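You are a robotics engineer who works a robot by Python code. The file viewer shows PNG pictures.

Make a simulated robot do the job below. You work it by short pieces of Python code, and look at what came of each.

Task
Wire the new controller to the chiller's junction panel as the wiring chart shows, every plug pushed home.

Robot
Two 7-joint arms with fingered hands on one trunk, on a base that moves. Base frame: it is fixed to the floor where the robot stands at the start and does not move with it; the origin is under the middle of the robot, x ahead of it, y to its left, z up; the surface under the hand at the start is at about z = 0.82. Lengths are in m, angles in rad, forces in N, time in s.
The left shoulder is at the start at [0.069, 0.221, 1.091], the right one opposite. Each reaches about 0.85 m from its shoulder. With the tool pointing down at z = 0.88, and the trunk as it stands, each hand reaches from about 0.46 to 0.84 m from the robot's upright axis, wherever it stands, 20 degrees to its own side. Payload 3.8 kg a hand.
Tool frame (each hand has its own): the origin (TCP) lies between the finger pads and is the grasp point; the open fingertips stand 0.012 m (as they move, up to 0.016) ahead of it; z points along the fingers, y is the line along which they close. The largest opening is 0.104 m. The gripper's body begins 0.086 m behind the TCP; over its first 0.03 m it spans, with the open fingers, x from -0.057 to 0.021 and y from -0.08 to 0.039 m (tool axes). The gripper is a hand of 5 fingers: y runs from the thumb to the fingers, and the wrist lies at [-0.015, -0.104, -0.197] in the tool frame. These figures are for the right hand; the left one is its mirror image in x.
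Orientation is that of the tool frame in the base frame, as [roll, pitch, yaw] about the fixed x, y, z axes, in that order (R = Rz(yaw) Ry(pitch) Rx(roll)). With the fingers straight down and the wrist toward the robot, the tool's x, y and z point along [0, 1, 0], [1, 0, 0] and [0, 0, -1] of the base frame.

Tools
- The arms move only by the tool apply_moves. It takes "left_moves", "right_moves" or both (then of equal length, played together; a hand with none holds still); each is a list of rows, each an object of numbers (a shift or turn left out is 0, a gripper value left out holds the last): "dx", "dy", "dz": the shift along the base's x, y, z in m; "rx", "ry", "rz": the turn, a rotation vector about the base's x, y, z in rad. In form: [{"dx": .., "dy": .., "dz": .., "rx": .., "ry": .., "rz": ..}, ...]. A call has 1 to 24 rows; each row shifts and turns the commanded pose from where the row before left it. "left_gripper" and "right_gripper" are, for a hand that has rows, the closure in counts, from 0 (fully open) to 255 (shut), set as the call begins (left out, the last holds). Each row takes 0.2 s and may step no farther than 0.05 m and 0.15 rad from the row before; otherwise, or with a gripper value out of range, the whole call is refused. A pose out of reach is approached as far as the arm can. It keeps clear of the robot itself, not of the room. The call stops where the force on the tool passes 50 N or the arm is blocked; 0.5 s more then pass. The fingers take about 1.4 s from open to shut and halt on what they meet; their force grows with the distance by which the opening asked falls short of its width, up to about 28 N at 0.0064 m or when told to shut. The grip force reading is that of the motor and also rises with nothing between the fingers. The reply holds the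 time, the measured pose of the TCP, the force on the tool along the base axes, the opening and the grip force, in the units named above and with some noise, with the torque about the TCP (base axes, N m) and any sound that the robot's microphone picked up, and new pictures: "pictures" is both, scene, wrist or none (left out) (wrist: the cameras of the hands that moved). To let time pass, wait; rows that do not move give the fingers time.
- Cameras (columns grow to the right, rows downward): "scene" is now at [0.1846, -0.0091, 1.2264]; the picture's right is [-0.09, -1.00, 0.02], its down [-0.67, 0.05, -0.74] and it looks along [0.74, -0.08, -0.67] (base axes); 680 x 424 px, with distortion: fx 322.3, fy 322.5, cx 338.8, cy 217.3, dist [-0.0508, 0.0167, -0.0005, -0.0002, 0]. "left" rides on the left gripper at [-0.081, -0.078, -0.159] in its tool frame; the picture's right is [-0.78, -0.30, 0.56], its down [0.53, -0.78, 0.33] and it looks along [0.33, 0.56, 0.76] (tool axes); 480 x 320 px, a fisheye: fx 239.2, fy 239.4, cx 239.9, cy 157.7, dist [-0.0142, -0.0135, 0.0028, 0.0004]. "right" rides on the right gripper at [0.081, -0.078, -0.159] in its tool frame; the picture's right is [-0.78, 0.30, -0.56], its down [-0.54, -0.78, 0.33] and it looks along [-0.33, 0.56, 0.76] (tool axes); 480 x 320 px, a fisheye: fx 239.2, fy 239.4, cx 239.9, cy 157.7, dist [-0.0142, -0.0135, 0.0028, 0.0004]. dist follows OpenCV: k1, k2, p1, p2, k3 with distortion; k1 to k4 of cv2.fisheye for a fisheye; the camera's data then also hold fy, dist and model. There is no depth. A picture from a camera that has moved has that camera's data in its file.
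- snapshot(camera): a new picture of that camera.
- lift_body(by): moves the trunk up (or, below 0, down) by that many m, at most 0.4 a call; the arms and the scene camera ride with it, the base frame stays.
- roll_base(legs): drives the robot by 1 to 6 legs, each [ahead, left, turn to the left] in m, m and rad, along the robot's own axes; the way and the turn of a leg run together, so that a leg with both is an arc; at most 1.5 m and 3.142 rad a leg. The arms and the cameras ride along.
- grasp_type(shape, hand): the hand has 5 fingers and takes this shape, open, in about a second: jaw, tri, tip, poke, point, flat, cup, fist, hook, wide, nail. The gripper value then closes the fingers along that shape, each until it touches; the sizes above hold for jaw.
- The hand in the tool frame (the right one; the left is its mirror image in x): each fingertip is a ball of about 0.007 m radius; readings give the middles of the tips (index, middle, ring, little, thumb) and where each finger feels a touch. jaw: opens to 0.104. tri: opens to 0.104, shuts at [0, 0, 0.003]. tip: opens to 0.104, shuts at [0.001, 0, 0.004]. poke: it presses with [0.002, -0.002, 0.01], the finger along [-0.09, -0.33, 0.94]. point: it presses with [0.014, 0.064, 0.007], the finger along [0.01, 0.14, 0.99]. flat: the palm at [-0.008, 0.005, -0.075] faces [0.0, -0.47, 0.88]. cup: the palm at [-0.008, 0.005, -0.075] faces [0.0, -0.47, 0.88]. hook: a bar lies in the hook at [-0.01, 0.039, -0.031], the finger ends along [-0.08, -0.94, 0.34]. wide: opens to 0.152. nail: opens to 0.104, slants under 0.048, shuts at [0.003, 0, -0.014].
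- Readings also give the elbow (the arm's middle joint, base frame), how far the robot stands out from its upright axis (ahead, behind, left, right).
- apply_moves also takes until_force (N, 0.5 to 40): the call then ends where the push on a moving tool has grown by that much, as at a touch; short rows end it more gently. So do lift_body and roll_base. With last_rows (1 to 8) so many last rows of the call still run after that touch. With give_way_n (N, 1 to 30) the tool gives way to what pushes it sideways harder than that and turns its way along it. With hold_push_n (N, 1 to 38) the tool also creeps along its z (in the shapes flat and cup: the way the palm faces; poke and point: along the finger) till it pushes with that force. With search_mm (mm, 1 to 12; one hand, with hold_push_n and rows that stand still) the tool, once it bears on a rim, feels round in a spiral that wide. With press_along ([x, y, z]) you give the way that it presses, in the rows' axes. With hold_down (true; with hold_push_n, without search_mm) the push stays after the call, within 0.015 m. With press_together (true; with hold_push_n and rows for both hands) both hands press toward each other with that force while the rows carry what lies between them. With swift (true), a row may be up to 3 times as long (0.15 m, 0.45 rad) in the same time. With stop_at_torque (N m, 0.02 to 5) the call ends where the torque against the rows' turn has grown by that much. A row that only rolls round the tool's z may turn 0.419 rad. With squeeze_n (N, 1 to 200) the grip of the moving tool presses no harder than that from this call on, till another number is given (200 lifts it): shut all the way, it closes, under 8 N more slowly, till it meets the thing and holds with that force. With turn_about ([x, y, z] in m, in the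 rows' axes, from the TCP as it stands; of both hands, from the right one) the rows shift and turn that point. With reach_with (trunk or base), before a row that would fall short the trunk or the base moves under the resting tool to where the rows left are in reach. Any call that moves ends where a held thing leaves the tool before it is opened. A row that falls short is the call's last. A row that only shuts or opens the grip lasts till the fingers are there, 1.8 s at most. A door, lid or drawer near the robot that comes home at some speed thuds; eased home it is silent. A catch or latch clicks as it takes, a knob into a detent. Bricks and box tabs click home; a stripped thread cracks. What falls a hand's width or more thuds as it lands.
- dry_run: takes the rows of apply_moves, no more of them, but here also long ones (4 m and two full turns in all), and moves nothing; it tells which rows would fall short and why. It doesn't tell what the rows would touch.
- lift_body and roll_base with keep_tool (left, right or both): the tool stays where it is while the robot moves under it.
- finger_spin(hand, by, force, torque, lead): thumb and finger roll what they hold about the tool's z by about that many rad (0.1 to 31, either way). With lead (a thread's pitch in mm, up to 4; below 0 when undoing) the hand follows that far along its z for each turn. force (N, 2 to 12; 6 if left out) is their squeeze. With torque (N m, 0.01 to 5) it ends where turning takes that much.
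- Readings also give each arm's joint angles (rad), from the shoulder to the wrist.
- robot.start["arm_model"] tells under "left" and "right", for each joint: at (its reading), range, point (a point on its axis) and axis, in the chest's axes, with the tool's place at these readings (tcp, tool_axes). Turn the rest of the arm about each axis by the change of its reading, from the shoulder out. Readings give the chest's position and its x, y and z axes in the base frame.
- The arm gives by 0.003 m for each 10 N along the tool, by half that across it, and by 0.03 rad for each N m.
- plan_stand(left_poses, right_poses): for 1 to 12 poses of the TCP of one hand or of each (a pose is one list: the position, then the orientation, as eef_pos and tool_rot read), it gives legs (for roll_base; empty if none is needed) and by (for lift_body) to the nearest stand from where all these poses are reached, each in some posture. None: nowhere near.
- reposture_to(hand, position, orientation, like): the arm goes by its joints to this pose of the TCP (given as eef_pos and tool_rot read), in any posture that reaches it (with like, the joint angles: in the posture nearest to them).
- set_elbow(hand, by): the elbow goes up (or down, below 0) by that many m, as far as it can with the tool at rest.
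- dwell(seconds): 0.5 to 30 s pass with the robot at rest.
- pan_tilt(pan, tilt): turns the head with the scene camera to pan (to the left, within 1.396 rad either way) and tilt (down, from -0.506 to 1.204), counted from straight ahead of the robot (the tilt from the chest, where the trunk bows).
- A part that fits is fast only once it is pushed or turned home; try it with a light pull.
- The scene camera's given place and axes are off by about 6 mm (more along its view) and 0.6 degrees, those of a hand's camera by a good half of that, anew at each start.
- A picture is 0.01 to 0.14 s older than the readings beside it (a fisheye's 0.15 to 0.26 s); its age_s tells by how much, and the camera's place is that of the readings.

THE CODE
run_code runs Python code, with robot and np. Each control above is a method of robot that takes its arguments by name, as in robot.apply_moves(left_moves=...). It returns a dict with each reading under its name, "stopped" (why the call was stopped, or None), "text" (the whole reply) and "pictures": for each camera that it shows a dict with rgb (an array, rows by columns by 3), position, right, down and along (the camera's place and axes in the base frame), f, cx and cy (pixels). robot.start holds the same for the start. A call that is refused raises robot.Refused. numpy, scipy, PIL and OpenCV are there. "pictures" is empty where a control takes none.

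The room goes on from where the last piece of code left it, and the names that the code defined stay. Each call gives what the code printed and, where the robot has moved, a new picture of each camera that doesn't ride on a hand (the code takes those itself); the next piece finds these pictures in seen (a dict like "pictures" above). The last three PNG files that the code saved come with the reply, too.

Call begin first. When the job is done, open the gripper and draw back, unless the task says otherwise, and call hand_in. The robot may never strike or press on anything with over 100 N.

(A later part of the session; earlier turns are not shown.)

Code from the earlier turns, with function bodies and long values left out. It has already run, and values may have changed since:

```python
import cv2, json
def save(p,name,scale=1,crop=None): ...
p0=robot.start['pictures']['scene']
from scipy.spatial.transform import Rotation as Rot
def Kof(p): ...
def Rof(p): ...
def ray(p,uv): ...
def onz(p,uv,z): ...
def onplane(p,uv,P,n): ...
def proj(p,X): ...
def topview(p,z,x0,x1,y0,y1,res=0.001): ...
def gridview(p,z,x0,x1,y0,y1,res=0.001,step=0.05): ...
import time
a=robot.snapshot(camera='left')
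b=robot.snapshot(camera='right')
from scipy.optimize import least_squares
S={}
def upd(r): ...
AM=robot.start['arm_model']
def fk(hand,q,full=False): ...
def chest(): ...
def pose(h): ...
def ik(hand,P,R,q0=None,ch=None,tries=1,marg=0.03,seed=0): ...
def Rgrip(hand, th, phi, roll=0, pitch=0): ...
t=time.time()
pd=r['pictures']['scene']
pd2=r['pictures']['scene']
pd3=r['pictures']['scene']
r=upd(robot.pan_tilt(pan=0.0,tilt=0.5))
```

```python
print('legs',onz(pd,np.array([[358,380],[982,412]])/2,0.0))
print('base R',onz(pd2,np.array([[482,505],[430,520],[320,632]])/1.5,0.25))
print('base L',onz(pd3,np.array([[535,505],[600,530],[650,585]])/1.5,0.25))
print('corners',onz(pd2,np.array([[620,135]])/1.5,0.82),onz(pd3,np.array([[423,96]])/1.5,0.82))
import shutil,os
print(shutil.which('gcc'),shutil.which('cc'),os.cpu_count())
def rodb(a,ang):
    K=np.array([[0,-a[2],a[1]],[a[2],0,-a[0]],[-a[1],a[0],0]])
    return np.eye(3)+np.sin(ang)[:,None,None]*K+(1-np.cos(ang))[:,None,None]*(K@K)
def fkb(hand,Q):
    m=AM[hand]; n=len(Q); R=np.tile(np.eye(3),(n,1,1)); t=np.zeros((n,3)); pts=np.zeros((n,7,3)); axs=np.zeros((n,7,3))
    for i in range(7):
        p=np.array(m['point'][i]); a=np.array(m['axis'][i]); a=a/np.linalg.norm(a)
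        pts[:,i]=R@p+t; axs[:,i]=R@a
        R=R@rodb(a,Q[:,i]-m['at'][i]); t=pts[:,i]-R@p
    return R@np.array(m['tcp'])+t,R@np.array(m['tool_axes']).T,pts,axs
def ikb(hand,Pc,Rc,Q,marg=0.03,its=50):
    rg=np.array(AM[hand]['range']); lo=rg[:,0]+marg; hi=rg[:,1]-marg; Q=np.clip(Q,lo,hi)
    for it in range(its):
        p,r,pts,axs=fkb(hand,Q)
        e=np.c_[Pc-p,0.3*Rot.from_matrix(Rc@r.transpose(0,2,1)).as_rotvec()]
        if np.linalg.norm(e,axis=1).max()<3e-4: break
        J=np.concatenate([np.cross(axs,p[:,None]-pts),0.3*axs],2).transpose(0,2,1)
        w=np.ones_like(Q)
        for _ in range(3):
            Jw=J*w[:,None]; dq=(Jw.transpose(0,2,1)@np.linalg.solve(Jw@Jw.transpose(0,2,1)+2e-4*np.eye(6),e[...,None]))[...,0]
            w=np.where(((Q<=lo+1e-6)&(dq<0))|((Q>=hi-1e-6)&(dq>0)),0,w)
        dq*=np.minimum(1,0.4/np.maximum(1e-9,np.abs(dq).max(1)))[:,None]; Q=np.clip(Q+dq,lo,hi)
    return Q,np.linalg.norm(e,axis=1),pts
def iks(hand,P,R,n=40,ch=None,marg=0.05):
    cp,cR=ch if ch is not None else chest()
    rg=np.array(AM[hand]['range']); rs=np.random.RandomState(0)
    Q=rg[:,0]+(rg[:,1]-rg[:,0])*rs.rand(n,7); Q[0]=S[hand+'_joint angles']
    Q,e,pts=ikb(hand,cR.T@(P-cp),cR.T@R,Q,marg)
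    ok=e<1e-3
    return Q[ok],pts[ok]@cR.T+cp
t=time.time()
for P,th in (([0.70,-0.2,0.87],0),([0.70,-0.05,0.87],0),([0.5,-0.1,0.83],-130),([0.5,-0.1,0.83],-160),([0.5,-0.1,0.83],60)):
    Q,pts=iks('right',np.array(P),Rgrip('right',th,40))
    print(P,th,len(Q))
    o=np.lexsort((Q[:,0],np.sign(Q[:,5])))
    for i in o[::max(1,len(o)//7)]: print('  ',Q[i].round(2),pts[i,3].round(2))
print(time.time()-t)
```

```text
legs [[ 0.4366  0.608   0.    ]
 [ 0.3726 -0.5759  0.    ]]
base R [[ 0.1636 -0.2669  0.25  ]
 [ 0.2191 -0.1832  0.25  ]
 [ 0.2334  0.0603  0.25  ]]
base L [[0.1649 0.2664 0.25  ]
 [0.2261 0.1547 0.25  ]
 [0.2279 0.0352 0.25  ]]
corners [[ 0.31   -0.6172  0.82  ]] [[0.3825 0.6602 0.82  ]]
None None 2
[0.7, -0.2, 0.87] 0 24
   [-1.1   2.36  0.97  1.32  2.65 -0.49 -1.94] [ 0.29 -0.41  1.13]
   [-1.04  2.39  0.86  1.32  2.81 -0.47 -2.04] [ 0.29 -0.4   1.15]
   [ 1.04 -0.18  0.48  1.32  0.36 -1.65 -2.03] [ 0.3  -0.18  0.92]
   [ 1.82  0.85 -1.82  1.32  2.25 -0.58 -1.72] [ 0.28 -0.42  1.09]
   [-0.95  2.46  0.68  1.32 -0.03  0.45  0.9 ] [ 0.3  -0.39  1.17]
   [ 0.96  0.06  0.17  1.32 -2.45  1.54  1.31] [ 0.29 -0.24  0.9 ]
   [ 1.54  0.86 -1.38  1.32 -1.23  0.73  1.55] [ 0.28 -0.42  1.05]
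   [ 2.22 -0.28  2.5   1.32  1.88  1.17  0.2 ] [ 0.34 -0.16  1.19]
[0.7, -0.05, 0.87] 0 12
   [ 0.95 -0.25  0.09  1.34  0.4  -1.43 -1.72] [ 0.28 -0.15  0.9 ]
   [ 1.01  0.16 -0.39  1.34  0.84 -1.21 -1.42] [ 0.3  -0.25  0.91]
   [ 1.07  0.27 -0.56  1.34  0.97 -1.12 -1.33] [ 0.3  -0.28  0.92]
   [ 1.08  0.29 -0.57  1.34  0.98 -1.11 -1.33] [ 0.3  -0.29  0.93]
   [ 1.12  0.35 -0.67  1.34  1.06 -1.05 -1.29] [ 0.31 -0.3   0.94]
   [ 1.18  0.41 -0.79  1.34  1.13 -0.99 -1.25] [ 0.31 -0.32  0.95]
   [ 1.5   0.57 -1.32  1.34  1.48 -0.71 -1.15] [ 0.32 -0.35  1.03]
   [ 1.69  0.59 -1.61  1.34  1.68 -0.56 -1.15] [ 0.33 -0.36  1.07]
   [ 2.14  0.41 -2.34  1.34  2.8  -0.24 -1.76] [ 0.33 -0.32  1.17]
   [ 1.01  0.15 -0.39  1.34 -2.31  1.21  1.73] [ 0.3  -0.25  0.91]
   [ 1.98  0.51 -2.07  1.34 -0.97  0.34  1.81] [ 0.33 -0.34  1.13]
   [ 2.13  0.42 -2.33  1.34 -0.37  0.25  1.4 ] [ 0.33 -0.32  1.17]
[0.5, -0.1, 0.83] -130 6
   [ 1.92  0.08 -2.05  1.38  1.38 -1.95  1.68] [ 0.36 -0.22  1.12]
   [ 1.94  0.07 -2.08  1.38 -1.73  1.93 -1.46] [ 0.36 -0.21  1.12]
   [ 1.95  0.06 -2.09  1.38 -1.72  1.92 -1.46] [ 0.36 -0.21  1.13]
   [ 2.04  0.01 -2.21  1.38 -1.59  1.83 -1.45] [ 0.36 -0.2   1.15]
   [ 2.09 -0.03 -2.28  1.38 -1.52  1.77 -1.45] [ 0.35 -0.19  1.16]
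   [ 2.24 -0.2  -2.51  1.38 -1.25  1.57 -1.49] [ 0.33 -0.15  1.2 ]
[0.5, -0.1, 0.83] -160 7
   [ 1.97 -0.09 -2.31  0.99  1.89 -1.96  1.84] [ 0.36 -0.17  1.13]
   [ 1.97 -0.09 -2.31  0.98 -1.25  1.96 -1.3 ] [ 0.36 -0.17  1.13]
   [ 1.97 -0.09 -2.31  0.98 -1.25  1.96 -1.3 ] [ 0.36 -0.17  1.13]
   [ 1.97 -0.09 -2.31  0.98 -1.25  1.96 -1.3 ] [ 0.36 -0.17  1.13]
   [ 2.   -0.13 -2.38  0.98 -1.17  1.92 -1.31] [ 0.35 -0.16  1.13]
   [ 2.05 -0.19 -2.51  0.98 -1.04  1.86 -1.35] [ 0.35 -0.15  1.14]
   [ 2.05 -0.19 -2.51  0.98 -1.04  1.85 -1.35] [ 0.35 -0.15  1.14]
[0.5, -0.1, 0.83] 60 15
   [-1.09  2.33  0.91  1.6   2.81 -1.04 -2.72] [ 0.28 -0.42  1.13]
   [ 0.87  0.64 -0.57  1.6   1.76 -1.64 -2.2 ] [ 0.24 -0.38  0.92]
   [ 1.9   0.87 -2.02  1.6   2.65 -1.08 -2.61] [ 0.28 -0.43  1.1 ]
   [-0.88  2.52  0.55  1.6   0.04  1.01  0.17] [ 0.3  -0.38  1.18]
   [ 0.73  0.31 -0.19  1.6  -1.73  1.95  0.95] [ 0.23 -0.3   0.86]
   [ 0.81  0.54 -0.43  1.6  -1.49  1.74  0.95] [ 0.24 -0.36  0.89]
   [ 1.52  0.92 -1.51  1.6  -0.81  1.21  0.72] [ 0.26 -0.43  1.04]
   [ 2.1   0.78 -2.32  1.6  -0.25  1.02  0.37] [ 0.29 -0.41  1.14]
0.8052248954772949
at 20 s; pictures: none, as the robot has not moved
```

```python
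def rows_to(P0,R0,P1,R1,step=0.035,astep=0.11,nmin=1):
    rv=Rot.from_matrix(R1@R0.T).as_rotvec(); dp=np.array(P1)-P0
    n=int(max(nmin,np.ceil(np.linalg.norm(dp)/step),np.ceil(np.linalg.norm(rv)/astep)))
    return [dict(dx=dp[0]/n,dy=dp[1]/n,dz=dp[2]/n,rx=rv[0]/n,ry=rv[1]/n,rz=rv[2]/n) for _ in range(n)]
def mv(h,rows,grip=None,**kw):
    r=None
    for i in range(0,len(rows),24):
        a={h+'_moves':[{k:float(v) for k,v in x.items()} for x in rows[i:i+24]]}
        if grip is not None: a[h+'_gripper']=int(grip)
        r=upd(robot.apply_moves(**a,**kw))
        if r['stopped']: break
    return r
def goto(h,P=None,R=None,step=0.035,astep=0.11,nmin=1,quiet=False,**kw):
    P0,R0=pose(h); P=P0 if P is None else np.array(P,float); R=R0 if R is None else R
    r=mv(h,rows_to(P0,R0,P,R,step,astep,nmin),**kw)
    P1,R1=pose(h); e=np.linalg.norm(P1-P); ea=np.linalg.norm(Rot.from_matrix(R1@R.T).as_rotvec())
    if not quiet and (r['stopped'] or e>0.003 or ea>0.03): print('goto',h,'stopped:',r['stopped'],'err',(P1-P).round(4),round(ea,3),'F',S[h+'_contact_force'])
    return r
def st(h):
    P,R=pose(h); print(h,P,'q',np.round(S[h+'_joint angles'],2),'F',S[h+'_contact_force'],'gap',S[h+'_finger_gap'],'gf',S[h+'_finger_force'],'elbow',S[h+'_elbow'])
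def snap(c): return robot.snapshot(camera=c)['pictures'][c]
def eul(R): return [float(x) for x in Rot.from_matrix(R).as_euler('xyz')]
def repo(h,P,R,like=None):
    a=dict(hand=h,position=[float(x) for x in P],orientation=eul(R))
    if like is not None: a['like']=[float(x) for x in like]
    r=upd(robot.reposture_to(**a)); 
    if r['stopped']: print('repo',r['stopped'])
    return r
r=upd(robot.roll_base(legs=[[0.06,0.0,-0.065]])); print(r['text'])
r=repo('right',[0.58,-0.3,1.08],Rgrip('right',-4,40),like=[1.5,0.7,-1.2,1.8,1.5,-0.9,-1.2]); st('right')
r=repo('left',[0.60,0.3,1.08],Rgrip('left',-4,40),like=[1.5,0.7,-1.2,1.8,1.5,-0.9,-1.2]); st('left')
save(snap('left'),'l.png',2); save(snap('right'),'r.png',2)
```

```text
clock: 23.7
left_eef_pos: [0.5544, 0.1484, 1.0994]
left_tool_rot: [3.14, 0.0, 1.507]
left_contact_force: [-0.1, 0.7, 0.2]
left_torque: [0.01, 0.0, -0.01]
left_finger_gap: 0.1037
left_finger_force: 0.0
left_shape: nail
left_fingertips: [[-0.0014, 0.0581, 0.0015], [0.0096, -0.0043, -0.0472], [0.0254, -0.007, -0.0541], [0.0357, -0.0079, -0.0614], [0.0003, -0.0605, 0.0011]]
left_joint angles: [1.555, 0.784, -0.639, 2.051, 1.126, -2.011, 0.885]
left_elbow: [0.3733, 0.3953, 1.0664]
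right_eef_pos: [0.5965, -0.2359, 1.1196]
right_tool_rot: [-3.142, 0.0, 1.505]
right_contact_force: [0.6, -0.2, 0.6]
right_torque: [-0.01, -0.03, 0.03]
right_finger_gap: 0.0977
right_finger_force: 0.0
right_shape: tip
right_fingertips: [[0.0003, 0.0578, 0.0019], [-0.0087, -0.0046, -0.0462], [-0.0245, -0.0071, -0.055], [-0.0355, -0.0082, -0.0608], [-0.0002, -0.0599, 0.002]]
right_joint angles: [1.719, 0.761, -0.806, 1.759, -2.026, 1.864, -2.405]
right_elbow: [0.3262, -0.4276, 1.098]
trunk travel left (down, up): [-0.175, 0.281]
robot x, y, heading: [0.06, -0.0035, -0.069]
stands out: [0.618, 0.365, 0.493, 0.487]
chest position: [0.0882, -0.0052, 1.0991]
chest axes: [[0.9768, -0.0639, -0.2043], [0.0653, 0.9979, 0.0], [0.2039, -0.0134, 0.9789]]
head pan, tilt: [0.002, 0.501]
right [ 0.5805 -0.3001  1.0803] q [ 1.99  1.38 -1.38  1.9   2.03 -1.07 -1.28] F [-0.1, -0.8, -1.2] gap 0.0977 gf 0.1 elbow [0.1761, -0.5135, 1.1157]
left [0.6015 0.2989 1.0812] q [ 1.79  1.51 -1.17  1.82  2.14 -1.18 -1.49] F [0.3, -0.9, 0.3] gap 0.1037 gf 0.1 elbow [0.2055, 0.4972, 1.1104]
at 36 s; pictures: scene, l.png, r.png
```

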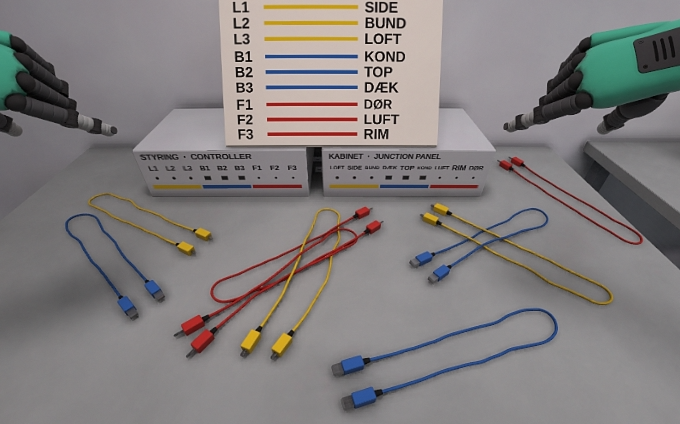

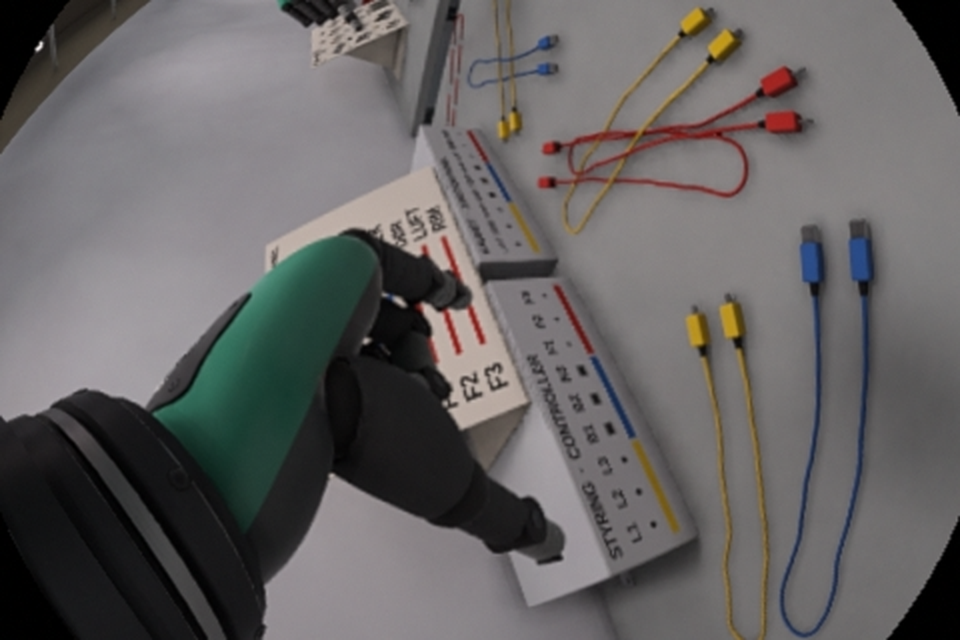

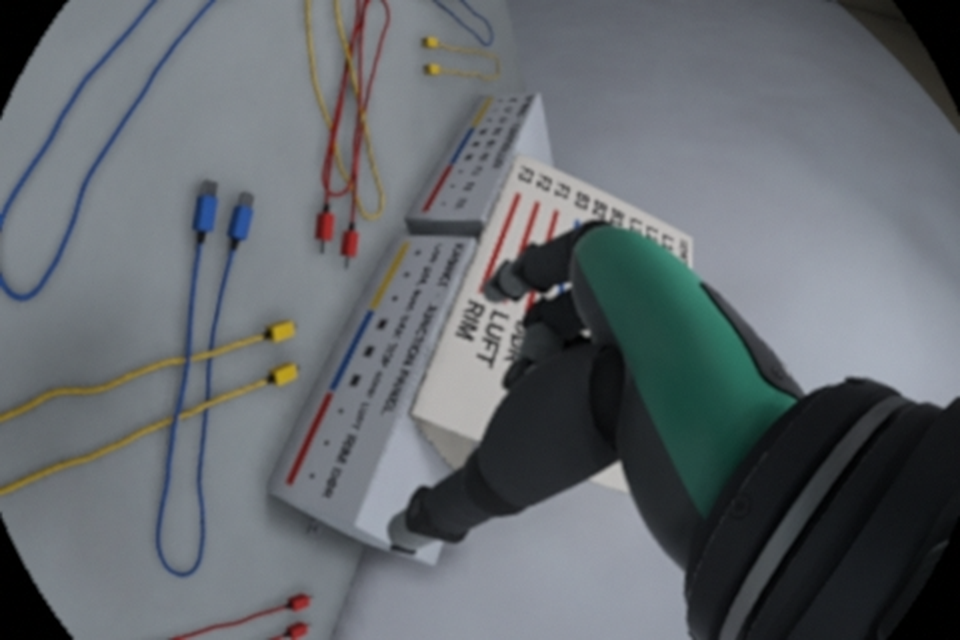

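```python
yaw0=np.arctan2(-(0.8397-0.7899),0.734); D=np.array([np.cos(yaw0),np.sin(yaw0),0]); Lf=np.array([-D[1],D[0],0]); U=np.array([0,0,1.])
uv=np.array([(379,370),(420,370),(462,370),(503,370),(545,370),(586,369),(628,369),(669,369),(711,369),(816,368),(857,369),(898,369),(938,369),(979,369),(1019,369),(1059,370),(1098,370),(1137,370)])/2.5-0.3
SK=onplane(p0,uv,[0.815,0,0.82],D); names='L1 L2 L3 B1 B2 B3 F1 F2 F3 LOFT SIDE BUND DAEK TOP KOND LUFT RIM DOR'.split()
print(np.degrees(yaw0)); print(SK)
print(onplane(p0,np.array([[320,300],[745,295],[1188,303]])/2.5,[0.815,0,0.82],D))
def vcam(p,T,width=0.15,size=(720,540),up=(0,0,1.)):
    o=np.array(p['position']); a=np.array(T)-o; dist=np.linalg.norm(a); a/=dist
    rt=np.cross(a,up); rt/=np.linalg.norm(rt); dn=np.cross(a,rt); f=size[0]*dist/width
    u,v=np.meshgrid(np.arange(size[0])-size[0]/2,np.arange(size[1])-size[1]/2)
    X=o+a+(u.ravel()[:,None]*rt+v.ravel()[:,None]*dn)/f
    uv=proj(p,X).astype(np.float32)
    im=cv2.remap(p['rgb'],uv[:,0].reshape(u.shape),uv[:,1].reshape(u.shape),cv2.INTER_CUBIC)
    return dict(rgb=im,position=o,right=rt,down=dn,along=a,f=f,fy=f,cx=size[0]/2,cy=size[1]/2,dist=np.zeros(5),model='radial')
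r=upd(robot.grasp_type(shape='tip',hand='left'))
for h in('left','right'):
    mv(h,[{}],grip=180); print(S[h+'_finger_gap'],S[h+'_fingertips'])
goto('right',[0.72,-0.27,0.96],Rgrip('right',-4,40)); st('right')
goto('left',[0.74,0.27,0.96],Rgrip('left',-4,40)); st('left')
a=snap('left');b=snap('right')
save(vcam(a,SK[4],0.4,(1200,700)),'l.png'); save(vcam(b,SK[13],0.4,(1200,700)),'r.png')
```

```text
-3.8814218740773794
[[ 0.8378  0.3359  0.866 ]
 [ 0.8353  0.2998  0.8658]
 [ 0.8328  0.2629  0.8657]
 [ 0.8304  0.2269  0.8655]
 [ 0.8279  0.1902  0.8654]
 [ 0.8255  0.1541  0.8663]
 [ 0.823   0.1174  0.8662]
 [ 0.8205  0.0817  0.8662]
 [ 0.8181  0.045   0.8662]
 [ 0.8118 -0.0469  0.8675]
 [ 0.8094 -0.0829  0.8666]
 [ 0.8069 -0.119   0.8669]
 [ 0.8045 -0.1544  0.8671]
 [ 0.8021 -0.1908  0.8674]
 [ 0.7996 -0.2265  0.8677]
 [ 0.7972 -0.2626  0.8671]
 [ 0.7948 -0.2978  0.8675]
 [ 0.7924 -0.3333  0.8679]]
[[ 0.8395  0.3609  0.9309]
 [ 0.8157  0.0104  0.9345]
 [ 0.7905 -0.3616  0.9318]]
0.0312 [[-0.0002, 0.0216, 0.0038], [0.0096, -0.0043, -0.0472], [0.0254, -0.007, -0.0541], [0.0357, -0.0079, -0.0614], [0.0005, -0.0209, 0.0022]]
0.0269 [[-0.001, 0.0218, 0.0041], [-0.0087, -0.0046, -0.0462], [-0.0245, -0.0071, -0.055], [-0.0358, -0.0088, -0.0618], [0.0003, -0.0228, 0.0031]]
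right [ 0.719  -0.2705  0.9626] q [ 1.79  0.98 -1.49  1.45  1.98 -0.83 -1.48] F [0.0, 0.2, -0.9] gap 0.0268 gf 0.1 elbow [0.2864, -0.4633, 1.0938]
left [0.7388 0.2698 0.959 ] q [ 1.64  1.12 -1.29  1.38  2.07 -0.98 -1.71] F [0.1, 0.6, 0.4] gap 0.0306 gf 0.1 elbow [0.3113, 0.4522, 1.0789]
at 47 s; pictures: scene, l.png, r.png
```

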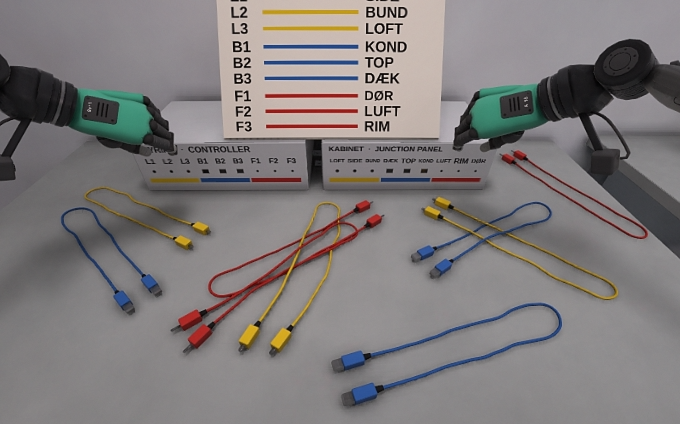

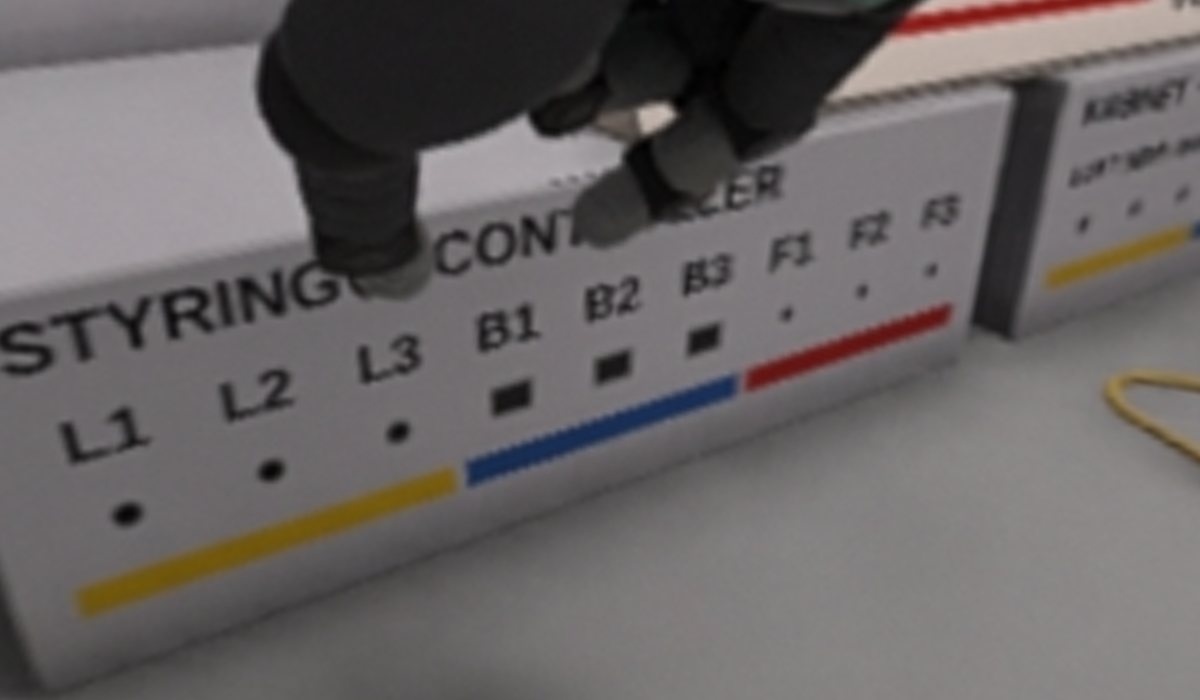

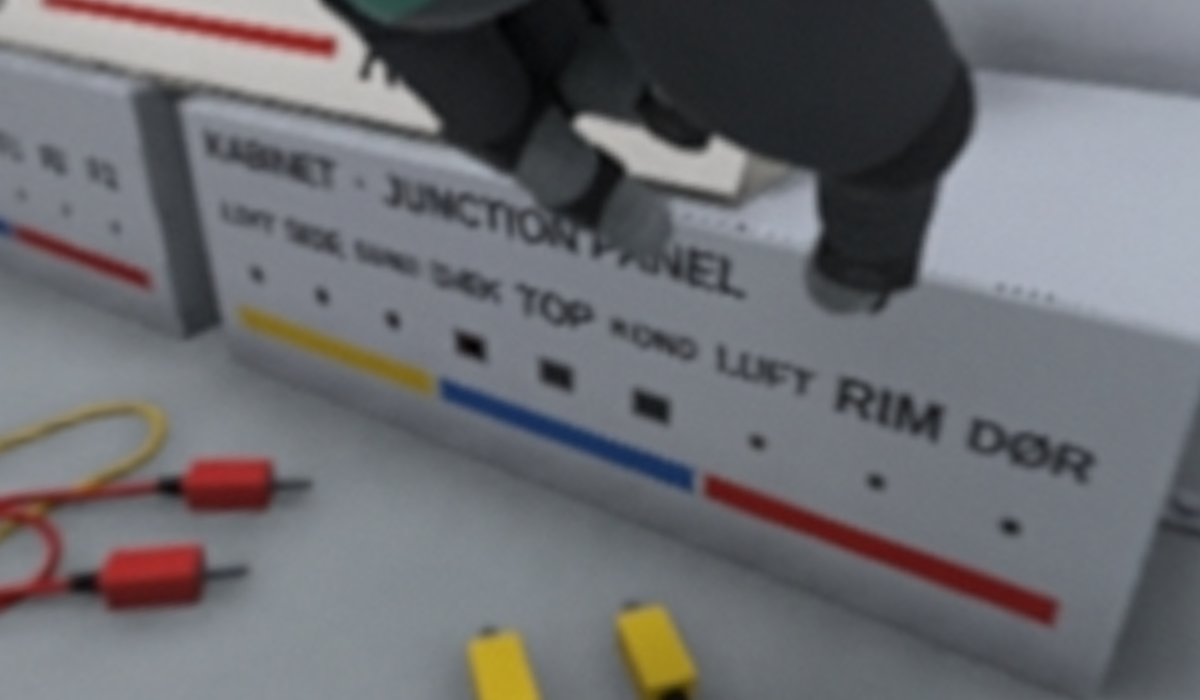

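```python
CAL=[]
def grab(c,n=2):
    ps=[snap(c) for _ in range(n)]
    p=dict(ps[-1]); p['rgb']=np.mean([q['rgb'].astype(np.float32) for q in ps],0).round().astype(np.uint8)
    p['position']=np.mean([q['position'] for q in ps],0)
    Rm=Rot.from_matrix([Rof(q) for q in ps]).mean().as_matrix(); p['right'],p['down'],p['along']=Rm.T
    p['cam']=c
    if c!='scene': p['tool']=pose(c); p['tips']=np.array(S[c+'_fingertips'])
    return p
def settle(t=0.5): return upd(robot.dwell(seconds=t))
poses=[(0.72,0.33,0.93,-4,40,0),(0.75,0.25,0.90,-4,40,0),(0.72,0.20,0.92,15,45,0),(0.74,0.14,0.90,-25,40,0),(0.76,0.07,0.89,-4,40,0),(0.70,0.10,0.98,-4,20,0),(0.68,0.2,1.0,-40,20,0),(0.68,0.28,0.96,-10,45,20),(0.70,0.22,0.96,10,30,-20),(0.66,0.3,1.0,-4,40,0)]
for h,sg in(('right',-1),('left',1)):
    for x,y,z,th,ph,ro in poses:
        P=np.array([0.815,0,0])+D*(x-0.815)+Lf*y*sg+U*z
        t=-3.9+(th+4)*(-sg)
        goto(h,P,Rgrip(h,t,ph,ro*sg)); settle(); CAL.append(grab(h))
    st(h)
CAL.append(grab('scene'))
def rect(p,lo=-0.40,hi=0.40,z0=0.82,z1=0.94,res=0.0005,off=0.0):
    ls=np.arange(hi,lo,-res); zs=np.arange(z1,z0,-res); Lg,Z=np.meshgrid(ls,zs)
    X=np.array([0.815,0,0])+D*off+Lg.ravel()[:,None]*Lf+Z.ravel()[:,None]*U
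    uv=proj(p,X).astype(np.float32)
    return cv2.remap(p['rgb'],uv[:,0].reshape(Z.shape),uv[:,1].reshape(Z.shape),cv2.INTER_CUBIC),X.reshape(Z.shape+(3,))
save(np.vstack([np.hstack([rect(CAL[10+i],-0.02,0.38,0.84,0.93,0.0007)[0],rect(CAL[i],-0.38,0.02,0.84,0.93,0.0007)[0]]) for i in range(10)]),'cal.png')
```

```text
goto right stopped: None err [-0.0012 -0.0028  0.001 ] 0.005 F [0.9, 0.1, 0.5]
right [ 0.6386 -0.2908  0.9993] q [ 1.95  1.26 -1.57  1.78  2.   -0.87 -1.4 ] F [-0.4, -0.7, 0.5] gap 0.0268 gf 0.1 elbow [0.2103, -0.5044, 1.1091]
goto left stopped: None err [ 0.0002  0.0014 -0.0031] 0.005 F [-0.2, -0.2, 0.4]
goto left stopped: None err [-0.0027  0.0002 -0.0035] 0.007 F [0.1, 0.9, -0.1]
left [0.6811 0.3093 1.0009] q [ 1.75  1.33 -1.34  1.56  2.14 -1.06 -1.69] F [-0.3, -0.3, 0.3] gap 0.0306 gf 0.1 elbow [0.2568, 0.4846, 1.0978]
at 88 s; pictures: scene, cal.png
```

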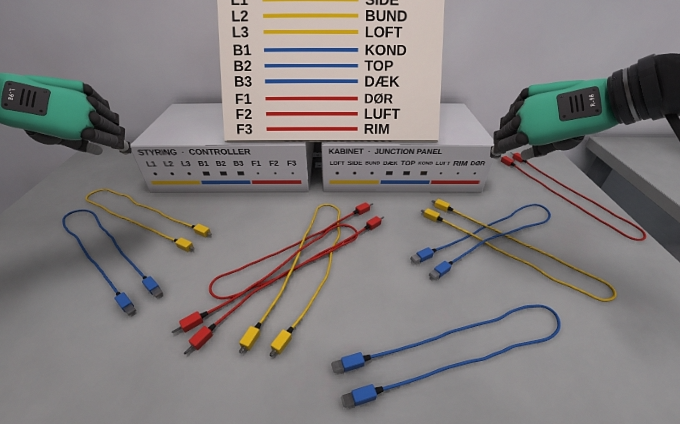

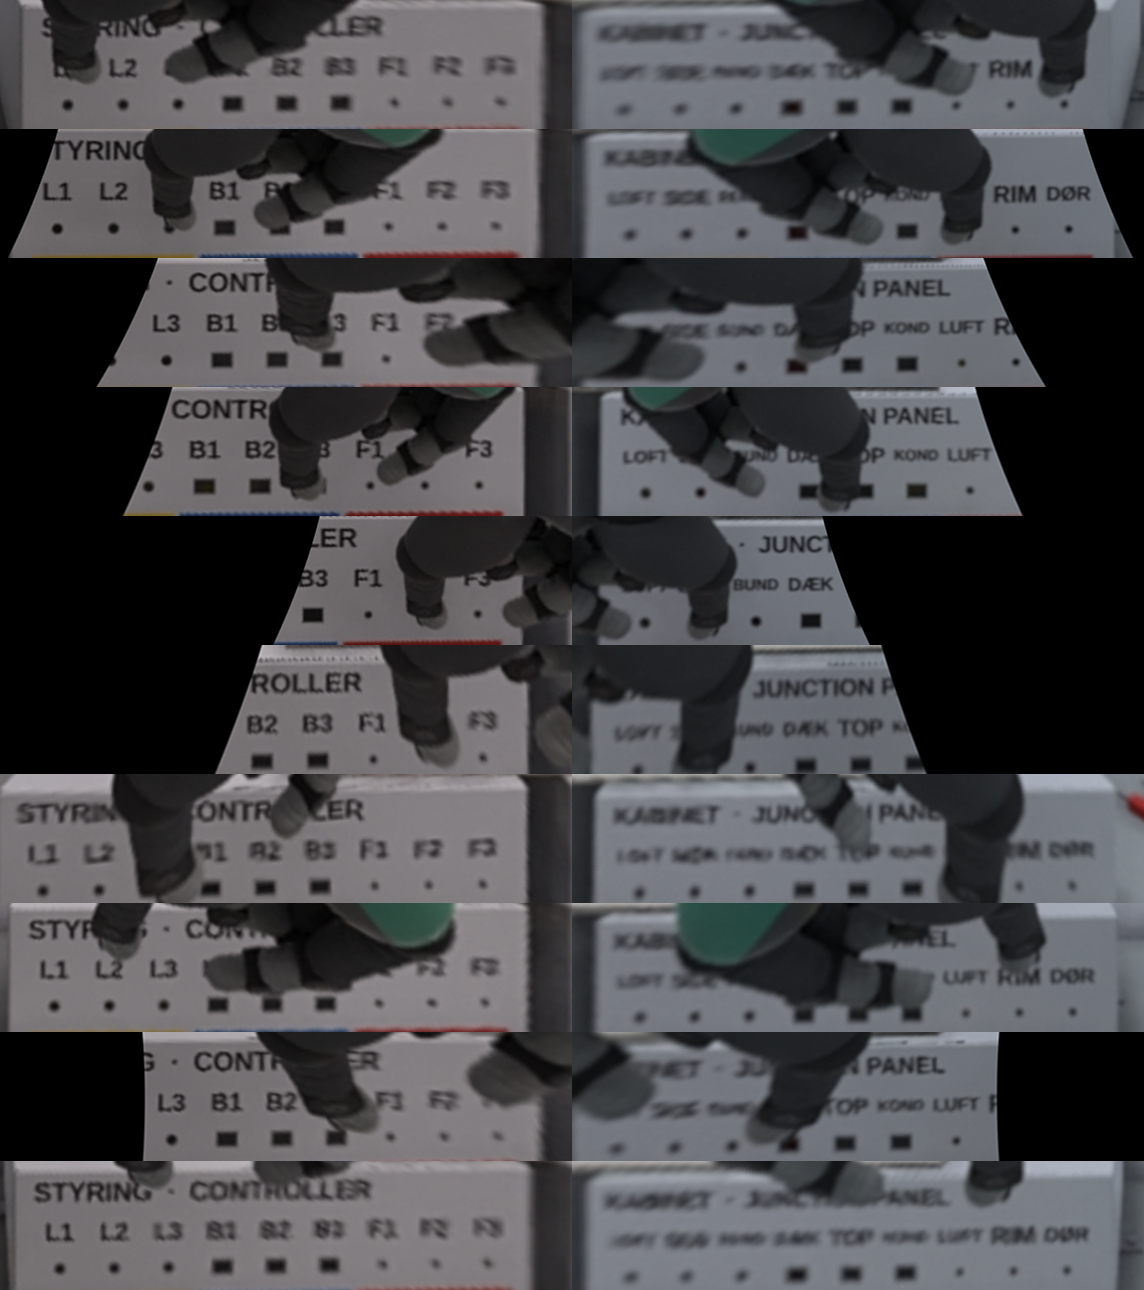

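```python
from scipy import ndimage as ndi
CORR={'left':np.zeros(6),'right':np.zeros(6),'scene':np.zeros(6)}
def cor(p,c=None):
    c=CORR[p.get('cam','scene')] if c is None else c
    q=dict(p); R=Rof(p); q['position']=np.array(p['position'])+R@c[:3]
    q['right'],q['down'],q['along']=(R@Rot.from_rotvec(c[3:]).as_matrix()).T
    return q
def patch(p,C,e1,e2,w,h,res):
    a,b=np.meshgrid(np.arange(-w,w+res/2,res),np.arange(-h,h+res/2,res))
    X=C+a[...,None]*e1+b[...,None]*e2; uv=proj(p,X.reshape(-1,3)).astype(np.float32)
    H,W=p['rgb'].shape[:2]; ok=((uv[:,0]>1)&(uv[:,0]<W-2)&(uv[:,1]>1)&(uv[:,1]<H-2)).reshape(a.shape)
    return cv2.remap(p['rgb'].astype(np.float32),uv[:,0].reshape(a.shape),uv[:,1].reshape(a.shape),cv2.INTER_CUBIC),X,ok
def findsock(p,C,big,search=0.008):
    w,h=(0.012,0.010) if big else (0.008,0.008)
    im,X,ok=patch(p,C,-Lf,-U,search,search,0.0005)
    if ok.mean()<0.7: return None
    g=ndi.gaussian_filter(im.mean(2),6 if big else 3); g[~ok]=255
    i=np.unravel_index(np.argmin(g),g.shape); C=X[i]
    for it in range(3):
        im,X,ok=patch(p,C,-Lf,-U,w,h,0.0003)
        if not ok.all(): return None
        g=im.mean(2); b=np.r_[g[0],g[-1],g[:,0],g[:,-1]]; bg=np.median(b)
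        if bg<70 or (np.percentile(b,3)<bg*0.86) or g.min()>0.8*bg: return None
        wv=np.clip((bg-g)/(bg-np.percentile(g,15 if big else 0.5)),0,1); wv=np.clip((wv-0.25)/0.5,0,1)
        C=(X*wv[...,None]).sum((0,1))/wv.sum()
    return proj(p,C)[0],wv.sum()*0.09,C
SK0=SK-D*0.012; SK0[:,2]=0.861
big=[n in('B1','B2','B3','DAEK','TOP','KOND') for n in names]
def detect(SKg,search):
    OBS=[]
    for i,p in enumerate(CAL):
        q=cor(p)
        for j in range(18):
            if p['cam']!='scene' and np.linalg.norm(SKg[j]-q['position'])>0.42: continue
            o=findsock(q,SKg[j]+(U*0.008 if p['cam']=='scene' and search>0.005 else 0),big[j],search)
            if o is not None: OBS.append((i,j,o[0],o[1]))
    return OBS
OBS=detect(SK0,0.008); print(len(OBS))
def skmodel(x):
    d=np.array([np.cos(x[3]),np.sin(x[3]),0]); l=np.array([-d[1],d[0],0])
    k=np.arange(4,-5,-1)
    return np.vstack([x[:3]+l*(k*x[4]+x[5])[:,None],x[:3]+l*(k*x[4]-x[5])[:,None]])
def BA(OBS,x0):
    def res(x):
        sk=skmodel(x); out=[]
        cs={'left':x[6:12],'right':x[12:18],'scene':x[18:24]}
        for i,p in enumerate(CAL):
            ob=[o for o in OBS if o[0]==i]
            if ob: out.append((proj(cor(p,cs[p['cam']]),sk[[o[1] for o in ob]])-np.array([o[2] for o in ob])).ravel()/0.3)
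        out.append(x[6:18]/np.tile([.003]*3+[.005]*3,2)); out.append(x[18:24]/np.array([.006,.006,.01,.01,.01,.01]))
        return np.concatenate(out)
    s=least_squares(res,x0,loss='soft_l1',x_scale=0.001); return s
s=BA(OBS,np.r_[0.803,0,0.861,yaw0,0.036,0.19,np.zeros(18)])
print(s.x[:6],s.x[6:].reshape(3,6),np.std(s.fun[:-18])*0.3,np.median(np.abs(s.fun[:-18]))*0.3)
for k,c in zip(('left','right','scene'),s.x[6:].reshape(3,6)): CORR[k]=c
SK=skmodel(s.x); OBS=detect(SK,0.003); print(len(OBS)); s=BA(OBS,s.x)
print(s.x[:6],s.x[6:].reshape(3,6),np.std(s.fun[:-18])*0.3,np.median(np.abs(s.fun[:-18]))*0.3)
print('sd',np.sqrt(np.diag(np.linalg.inv(s.jac.T@s.jac))))
f=s.fun[:-18].reshape(-1,2)*0.3
for i in range(len(CAL)):
    m=np.array([o[0]==i for o in OBS]); 
    if m.any(): print(i,m.sum(),f[m].mean(0).round(2),f[m].std(0).round(2))
for j in range(18): print(names[j],np.median([o[3] for o in OBS if o[1]==j]).round(1),end='; ')
```

```text
112
[ 0.8026  0.0048  0.8695 -0.0498  0.036   0.1895] [[-0.001  -0.001   0.0014  0.0004 -0.0043  0.0003]
 [ 0.0015  0.0037 -0.0017 -0.0016  0.0172 -0.0083]
 [-0.0019  0.0027 -0.0081 -0.0043 -0.002  -0.0071]] 0.5024001326195184 0.18634843990906802
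129
[ 0.8024  0.0051  0.8696 -0.0488  0.036   0.1898] [[-0.0012 -0.0009  0.001   0.0001 -0.0032 -0.0003]
 [ 0.0022  0.0045 -0.0006 -0.0007  0.0159 -0.0044]
 [-0.0018  0.0028 -0.0092 -0.0044 -0.0024 -0.0077]] 0.5221812567108014 0.21068206741443876
sd [0.0003 0.0003 0.0005 0.001  0.     0.0002 0.0007 0.0008 0.0004 0.0021 0.0015 0.001  0.0006 0.0008 0.0005 0.002  0.0013 0.001  0.002  0.0051 0.0011
 0.0077 0.0026 0.001 ]
0 4 [-0.48 -0.44] [0.02 0.08]
1 5 [-1.22 -0.89] [0.22 0.12]
2 3 [-0.18  0.15] [0.04 0.07]
3 7 [0.14 0.21] [0.06 0.17]
4 7 [-0.13  0.43] [0.11 0.12]
5 4 [0.11 1.67] [0.04 0.09]
6 8 [ 0.18 -0.4 ] [0.13 0.14]
7 5 [0.23 0.73] [0.05 0.06]
8 6 [ 0.16 -0.17] [0.12 0.05]
9 5 [-0.03 -0.12] [0.01 0.04]
10 7 [0.03 0.72] [0.09 0.16]
11 6 [1.4  0.09] [0.32 0.1 ]
12 4 [-1.12 -0.27] [0.2  0.15]
13 6 [0.04 0.  ] [0.26 0.17]
14 6 [-0.22 -0.71] [0.03 0.14]
15 5 [-0.43  0.89] [0.13 0.08]
16 7 [0.11 0.48] [0.06 0.09]
17 5 [ 0.24 -0.58] [0.13 0.03]
18 6 [-0.05 -0.1 ] [0.1  0.08]
19 5 [ 0.03 -0.75] [0.03 0.03]
20 18 [-0.  0.] [0.02 0.03]
L1 29.8; L2 29.3; L3 29.8; B1 127.0; B2 129.9; B3 132.5; F1 19.9; F2 22.3; F3 20.5; LOFT 34.4; SIDE 33.7; BUND 30.3; DAEK 134.8; TOP 138.1; KOND 129.9; LUFT 16.6; RIM 18.5; DOR 18.5;
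at 88 s; pictures: none, as the robot has not moved
```

```python
for k,c in zip(('left','right','scene'),s.x[6:].reshape(3,6)): CORR[k]=c
XS=s.x[:6].copy(); SK=skmodel(XS); yaw=XS[3]; D=np.array([np.cos(yaw),np.sin(yaw),0]); Lf=np.array([-D[1],D[0],0]); TH=np.degrees(yaw)
ps=[snap('right') for _ in range(6)]; print(np.std([q['position'] for q in ps],0),np.std([q['along'] for q in ps],0))
pp=[];rr=[]
for _ in range(5): settle(); pp.append(S['right_eef_pos']); rr.append(S['right_tool_rot'])
print(np.array(pp),np.array(rr))
goto('right',[0.56,-0.08,1.05],Rgrip('right',-100,10)@Rot.from_rotvec([0.35,0,0]).as_matrix(),grip=213); settle(); st('right'); print(S['right_fingertips'])
p=cor(grab('scene')); P,R=pose('right')
print('cam in tool',R.T@(p['position']-P))
v=vcam(p,P-R[:,2]*0.04,0.22,(880,880),up=-R[:,2]); im=v['rgb'].copy()
for x in np.arange(-0.08,0.061,0.02):
    for z in np.arange(-0.1,0.021,0.02):
        u=proj(v,P+R@[x,0.02,z])[0]; cv2.circle(im,tuple(int(a) for a in u),2,(255,0,0) if abs(x)+abs(z)<1e-6 else (255,255,0),-1)
save(im,'r.png')
```

```text
[0. 0. 0.] [0. 0. 0.]
[[ 0.6385 -0.2909  0.9993]
 [ 0.6386 -0.2909  0.9993]
 [ 0.6386 -0.2909  0.9993]
 [ 0.6386 -0.2909  0.9993]
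 [ 0.6386 -0.2909  0.9993]] [[-3.139  0.695  3.075]
 [-3.139  0.695  3.075]
 [-3.139  0.695  3.075]
 [-3.139  0.695  3.075]
 [-3.139  0.695  3.075]]
right [ 0.5604 -0.08    1.0507] q [ 2.27  0.38 -1.68  1.53  1.69 -1.74  1.18] F [0.2, 0.3, -0.2] gap 0.0166 gf 0.0 elbow [0.3575, -0.324, 1.226]
[[-0.0001, 0.0153, 0.0044], [-0.0087, -0.0046, -0.0462], [-0.0247, -0.0079, -0.056], [-0.037, -0.0074, -0.0622], [-0.0005, -0.0162, 0.0038]]
cam in tool [-0.0209 -0.3749 -0.059 ]
at 95 s; pictures: scene, r.png
```

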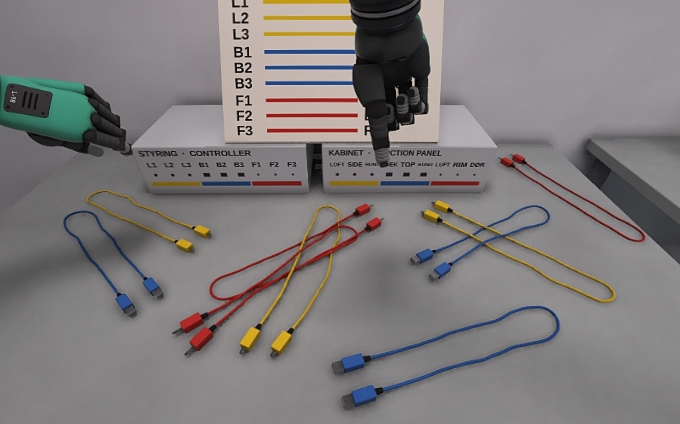

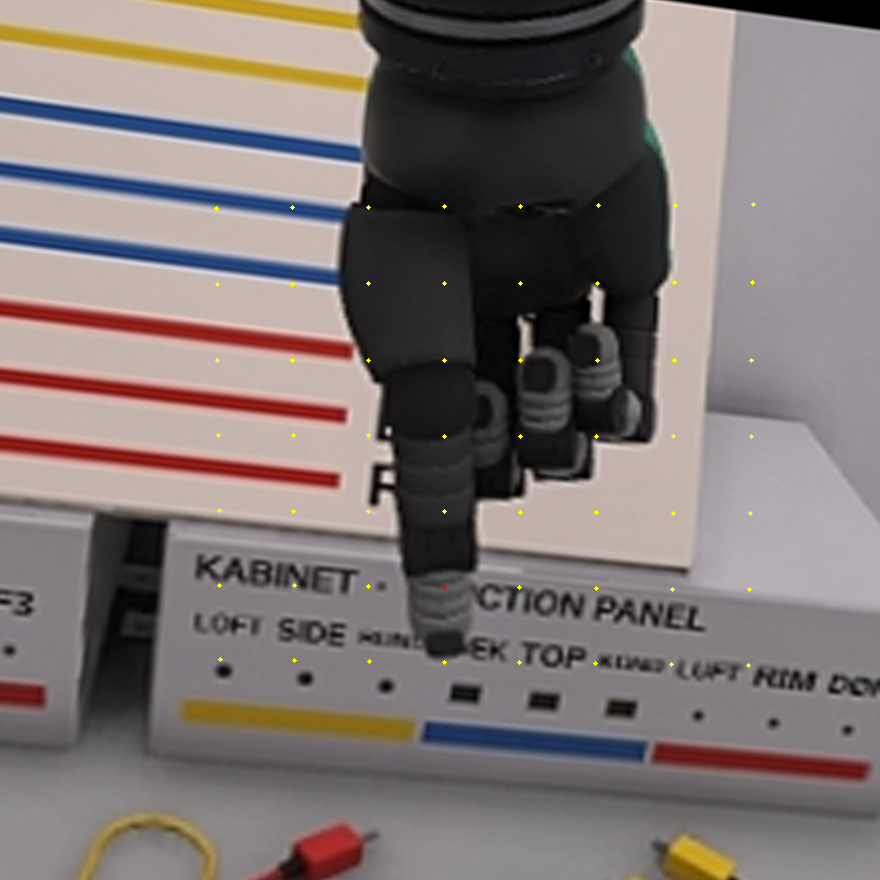

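```python
PHI=45
goto('right',[0.56,-0.09,0.90],Rgrip('right',-10,PHI)); st('right')
goto('right',[0.56,-0.09,0.85]); settle()
r=mv('right',[dict(dz=-0.002)]*22,until_force=2.0); print(r['stopped']); st('right'); settle(); st('right'); print(S['right_fingertips'])
ptouch=grab('right'); psc=grab('scene')
goto('right',[0.56,-0.09,0.90]); settle()
save(vcam(cor(ptouch),ptouch['tool'][0],0.15),'r.png')
```

```text
right [ 0.5577 -0.091   0.9002] q [ 2.06  0.95 -2.03  2.3   0.63 -0.63  0.17] F [0.3, -0.3, 0.7] gap 0.0166 gf 0.1 elbow [0.2867, -0.4608, 1.1389]
stopped in row 12 (right hand): the force on the tool changed by as much as was asked; the commanded pose now lies on the row's line, as far along as the tool got
right [ 0.5622 -0.0894  0.8303] q [ 1.82  0.92 -2.01  2.22  0.35 -0.61  0.26] F [0.7, -0.6, 2.7] gap 0.0179 gf 0.0 elbow [0.2983, -0.4565, 1.094]
right [ 0.5622 -0.0894  0.8302] q [ 1.82  0.92 -2.01  2.22  0.35 -0.61  0.26] F [0.0, 0.3, 1.0] gap 0.0185 gf 4.6 elbow [0.2983, -0.4565, 1.094]
[[-0.0001, 0.0153, 0.0044], [-0.0087, -0.0046, -0.0462], [-0.0247, -0.0079, -0.056], [-0.037, -0.0074, -0.0622], [-0.0005, -0.0151, 0.0025]]
goto right stopped: stopped in row 2 (right hand): the held thing left the tool; the commanded pose is now the measured one err [ 0.0036  0.0004 -0.0514] 0.002 F [-0.2, 0.2, 0.3]
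at 106 s; pictures: scene, r.png
```

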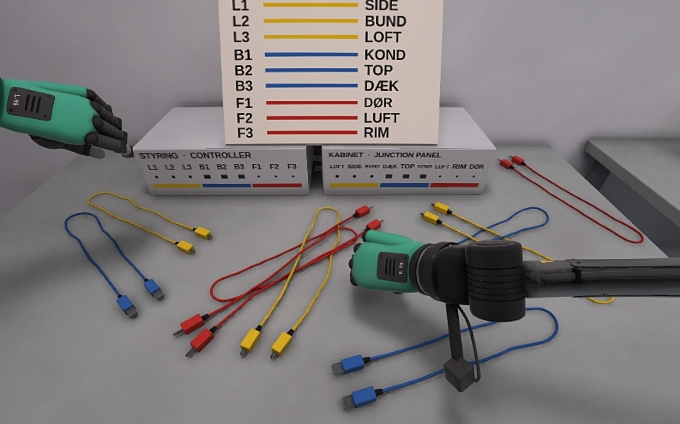

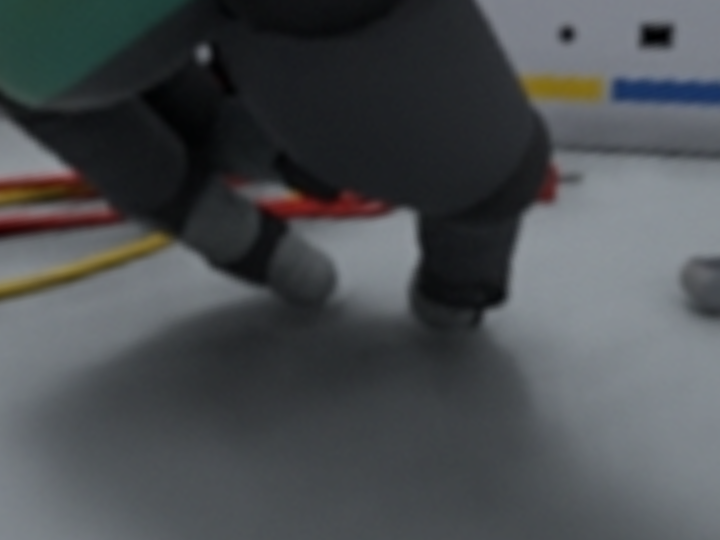

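```python
ZT=0.8205
CMD={}
def mv(h,rows,grip=None,**kw):
    r=None
    if h not in CMD: CMD[h]=pose(h)
    for i in range(0,len(rows),24):
        ch=[{k:float(v) for k,v in x.items()} for x in rows[i:i+24]]
        a={h+'_moves':ch}
        if grip is not None: a[h+'_gripper']=int(grip)
        r=upd(robot.apply_moves(**a,**kw))
        P,R=CMD[h]
        for x in ch:
            P=P+[x.get(k,0) for k in('dx','dy','dz')]; R=Rot.from_rotvec([x.get(k,0) for k in('rx','ry','rz')]).as_matrix()@R
        CMD[h]=(P,R)
        if r['stopped'] or 'hold_push_n' in kw or 'give_way_n' in kw or np.linalg.norm(P-pose(h)[0])>0.012: CMD[h]=pose(h)
        if r['stopped']: break
    return r
def goto(h,P=None,R=None,step=0.035,astep=0.11,nmin=1,quiet=False,fine=0,**kw):
    if h not in CMD: CMD[h]=pose(h)
    P0,R0=CMD[h]; P=P0 if P is None else np.array(P,float); R=R0 if R is None else R
    r=mv(h,rows_to(P0,R0,P,R,step,astep,nmin),**kw)
    for k in range(fine):
        if r['stopped']: break
        settle(); P1,R1=pose(h)
        if np.linalg.norm(P1-P)<0.0004 and np.linalg.norm(Rot.from_matrix(R1@R.T).as_rotvec())<0.006: break
        r=mv(h,rows_to(P1,R1,P,R)+[{}])
    P1,R1=pose(h); e=np.linalg.norm(P1-P); ea=np.linalg.norm(Rot.from_matrix(R1@R.T).as_rotvec())
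    if not quiet and (r['stopped'] or e>0.004 or ea>0.03): print('goto',h,'stopped:',r['stopped'],'err',(P1-P).round(4),round(ea,3),'F',S[h+'_contact_force'])
    return r
def base(x,y,hd=None,**kw):
    hd=yaw if hd is None else hd
    bx,by,bh=S['robot x, y, heading']; d=np.array([x-bx,y-by]); c,s_=np.cos(bh),np.sin(bh)
    legs=[[float(c*d[0]+s_*d[1]),float(-s_*d[0]+c*d[1]),0.0]]
    if abs(hd-bh)>0.03: legs.append([0,0,float(hd-bh)])
    r=upd(robot.roll_base(legs=legs,**kw)); CMD.clear()
    print('base',S['robot x, y, heading'],r['stopped']); return r
_repo=repo
def repo(h,*a,**k):
    r=_repo(h,*a,**k); CMD.pop(h,None); return r
goto('right',[0.56,-0.12,0.95]); goto('right',[0.58,-0.35,1.02],Rgrip('right',-4,PHI))
DIM=[]
for P,th,ph in(([0.70,0.20,0.90],-30,35),([0.62,0.16,0.90],-30,30),([0.60,0.10,0.90],-50,20),([0.55,0.22,0.90],20,10),([0.52,0.10,0.90],30,10),([0.64,0.26,0.90],40,10)):
    goto('left',P,Rgrip('left',th,ph),grip=100); settle(); DIM.append(grab('left',3))
st('left')
pts=[[0.685,0.225,0.83],[0.56,0.27,0.83],[0.49,0.165,0.83],[0.47,0.07,0.83]]
save(np.vstack([np.hstack([vcam(cor(p),np.array(T),0.11,(300,240))['rgb'] for p in DIM]) for T in pts]),'l.png')
```

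```text
left [0.6379 0.2581 0.8976] q [ 1.76  1.31 -1.53  1.82  1.63 -0.93 -0.37] F [0.0, -0.4, -0.3] gap 0.062 gf 0.0 elbow [0.2674, 0.4804, 1.0877]
at 121 s; pictures: scene, l.png
```

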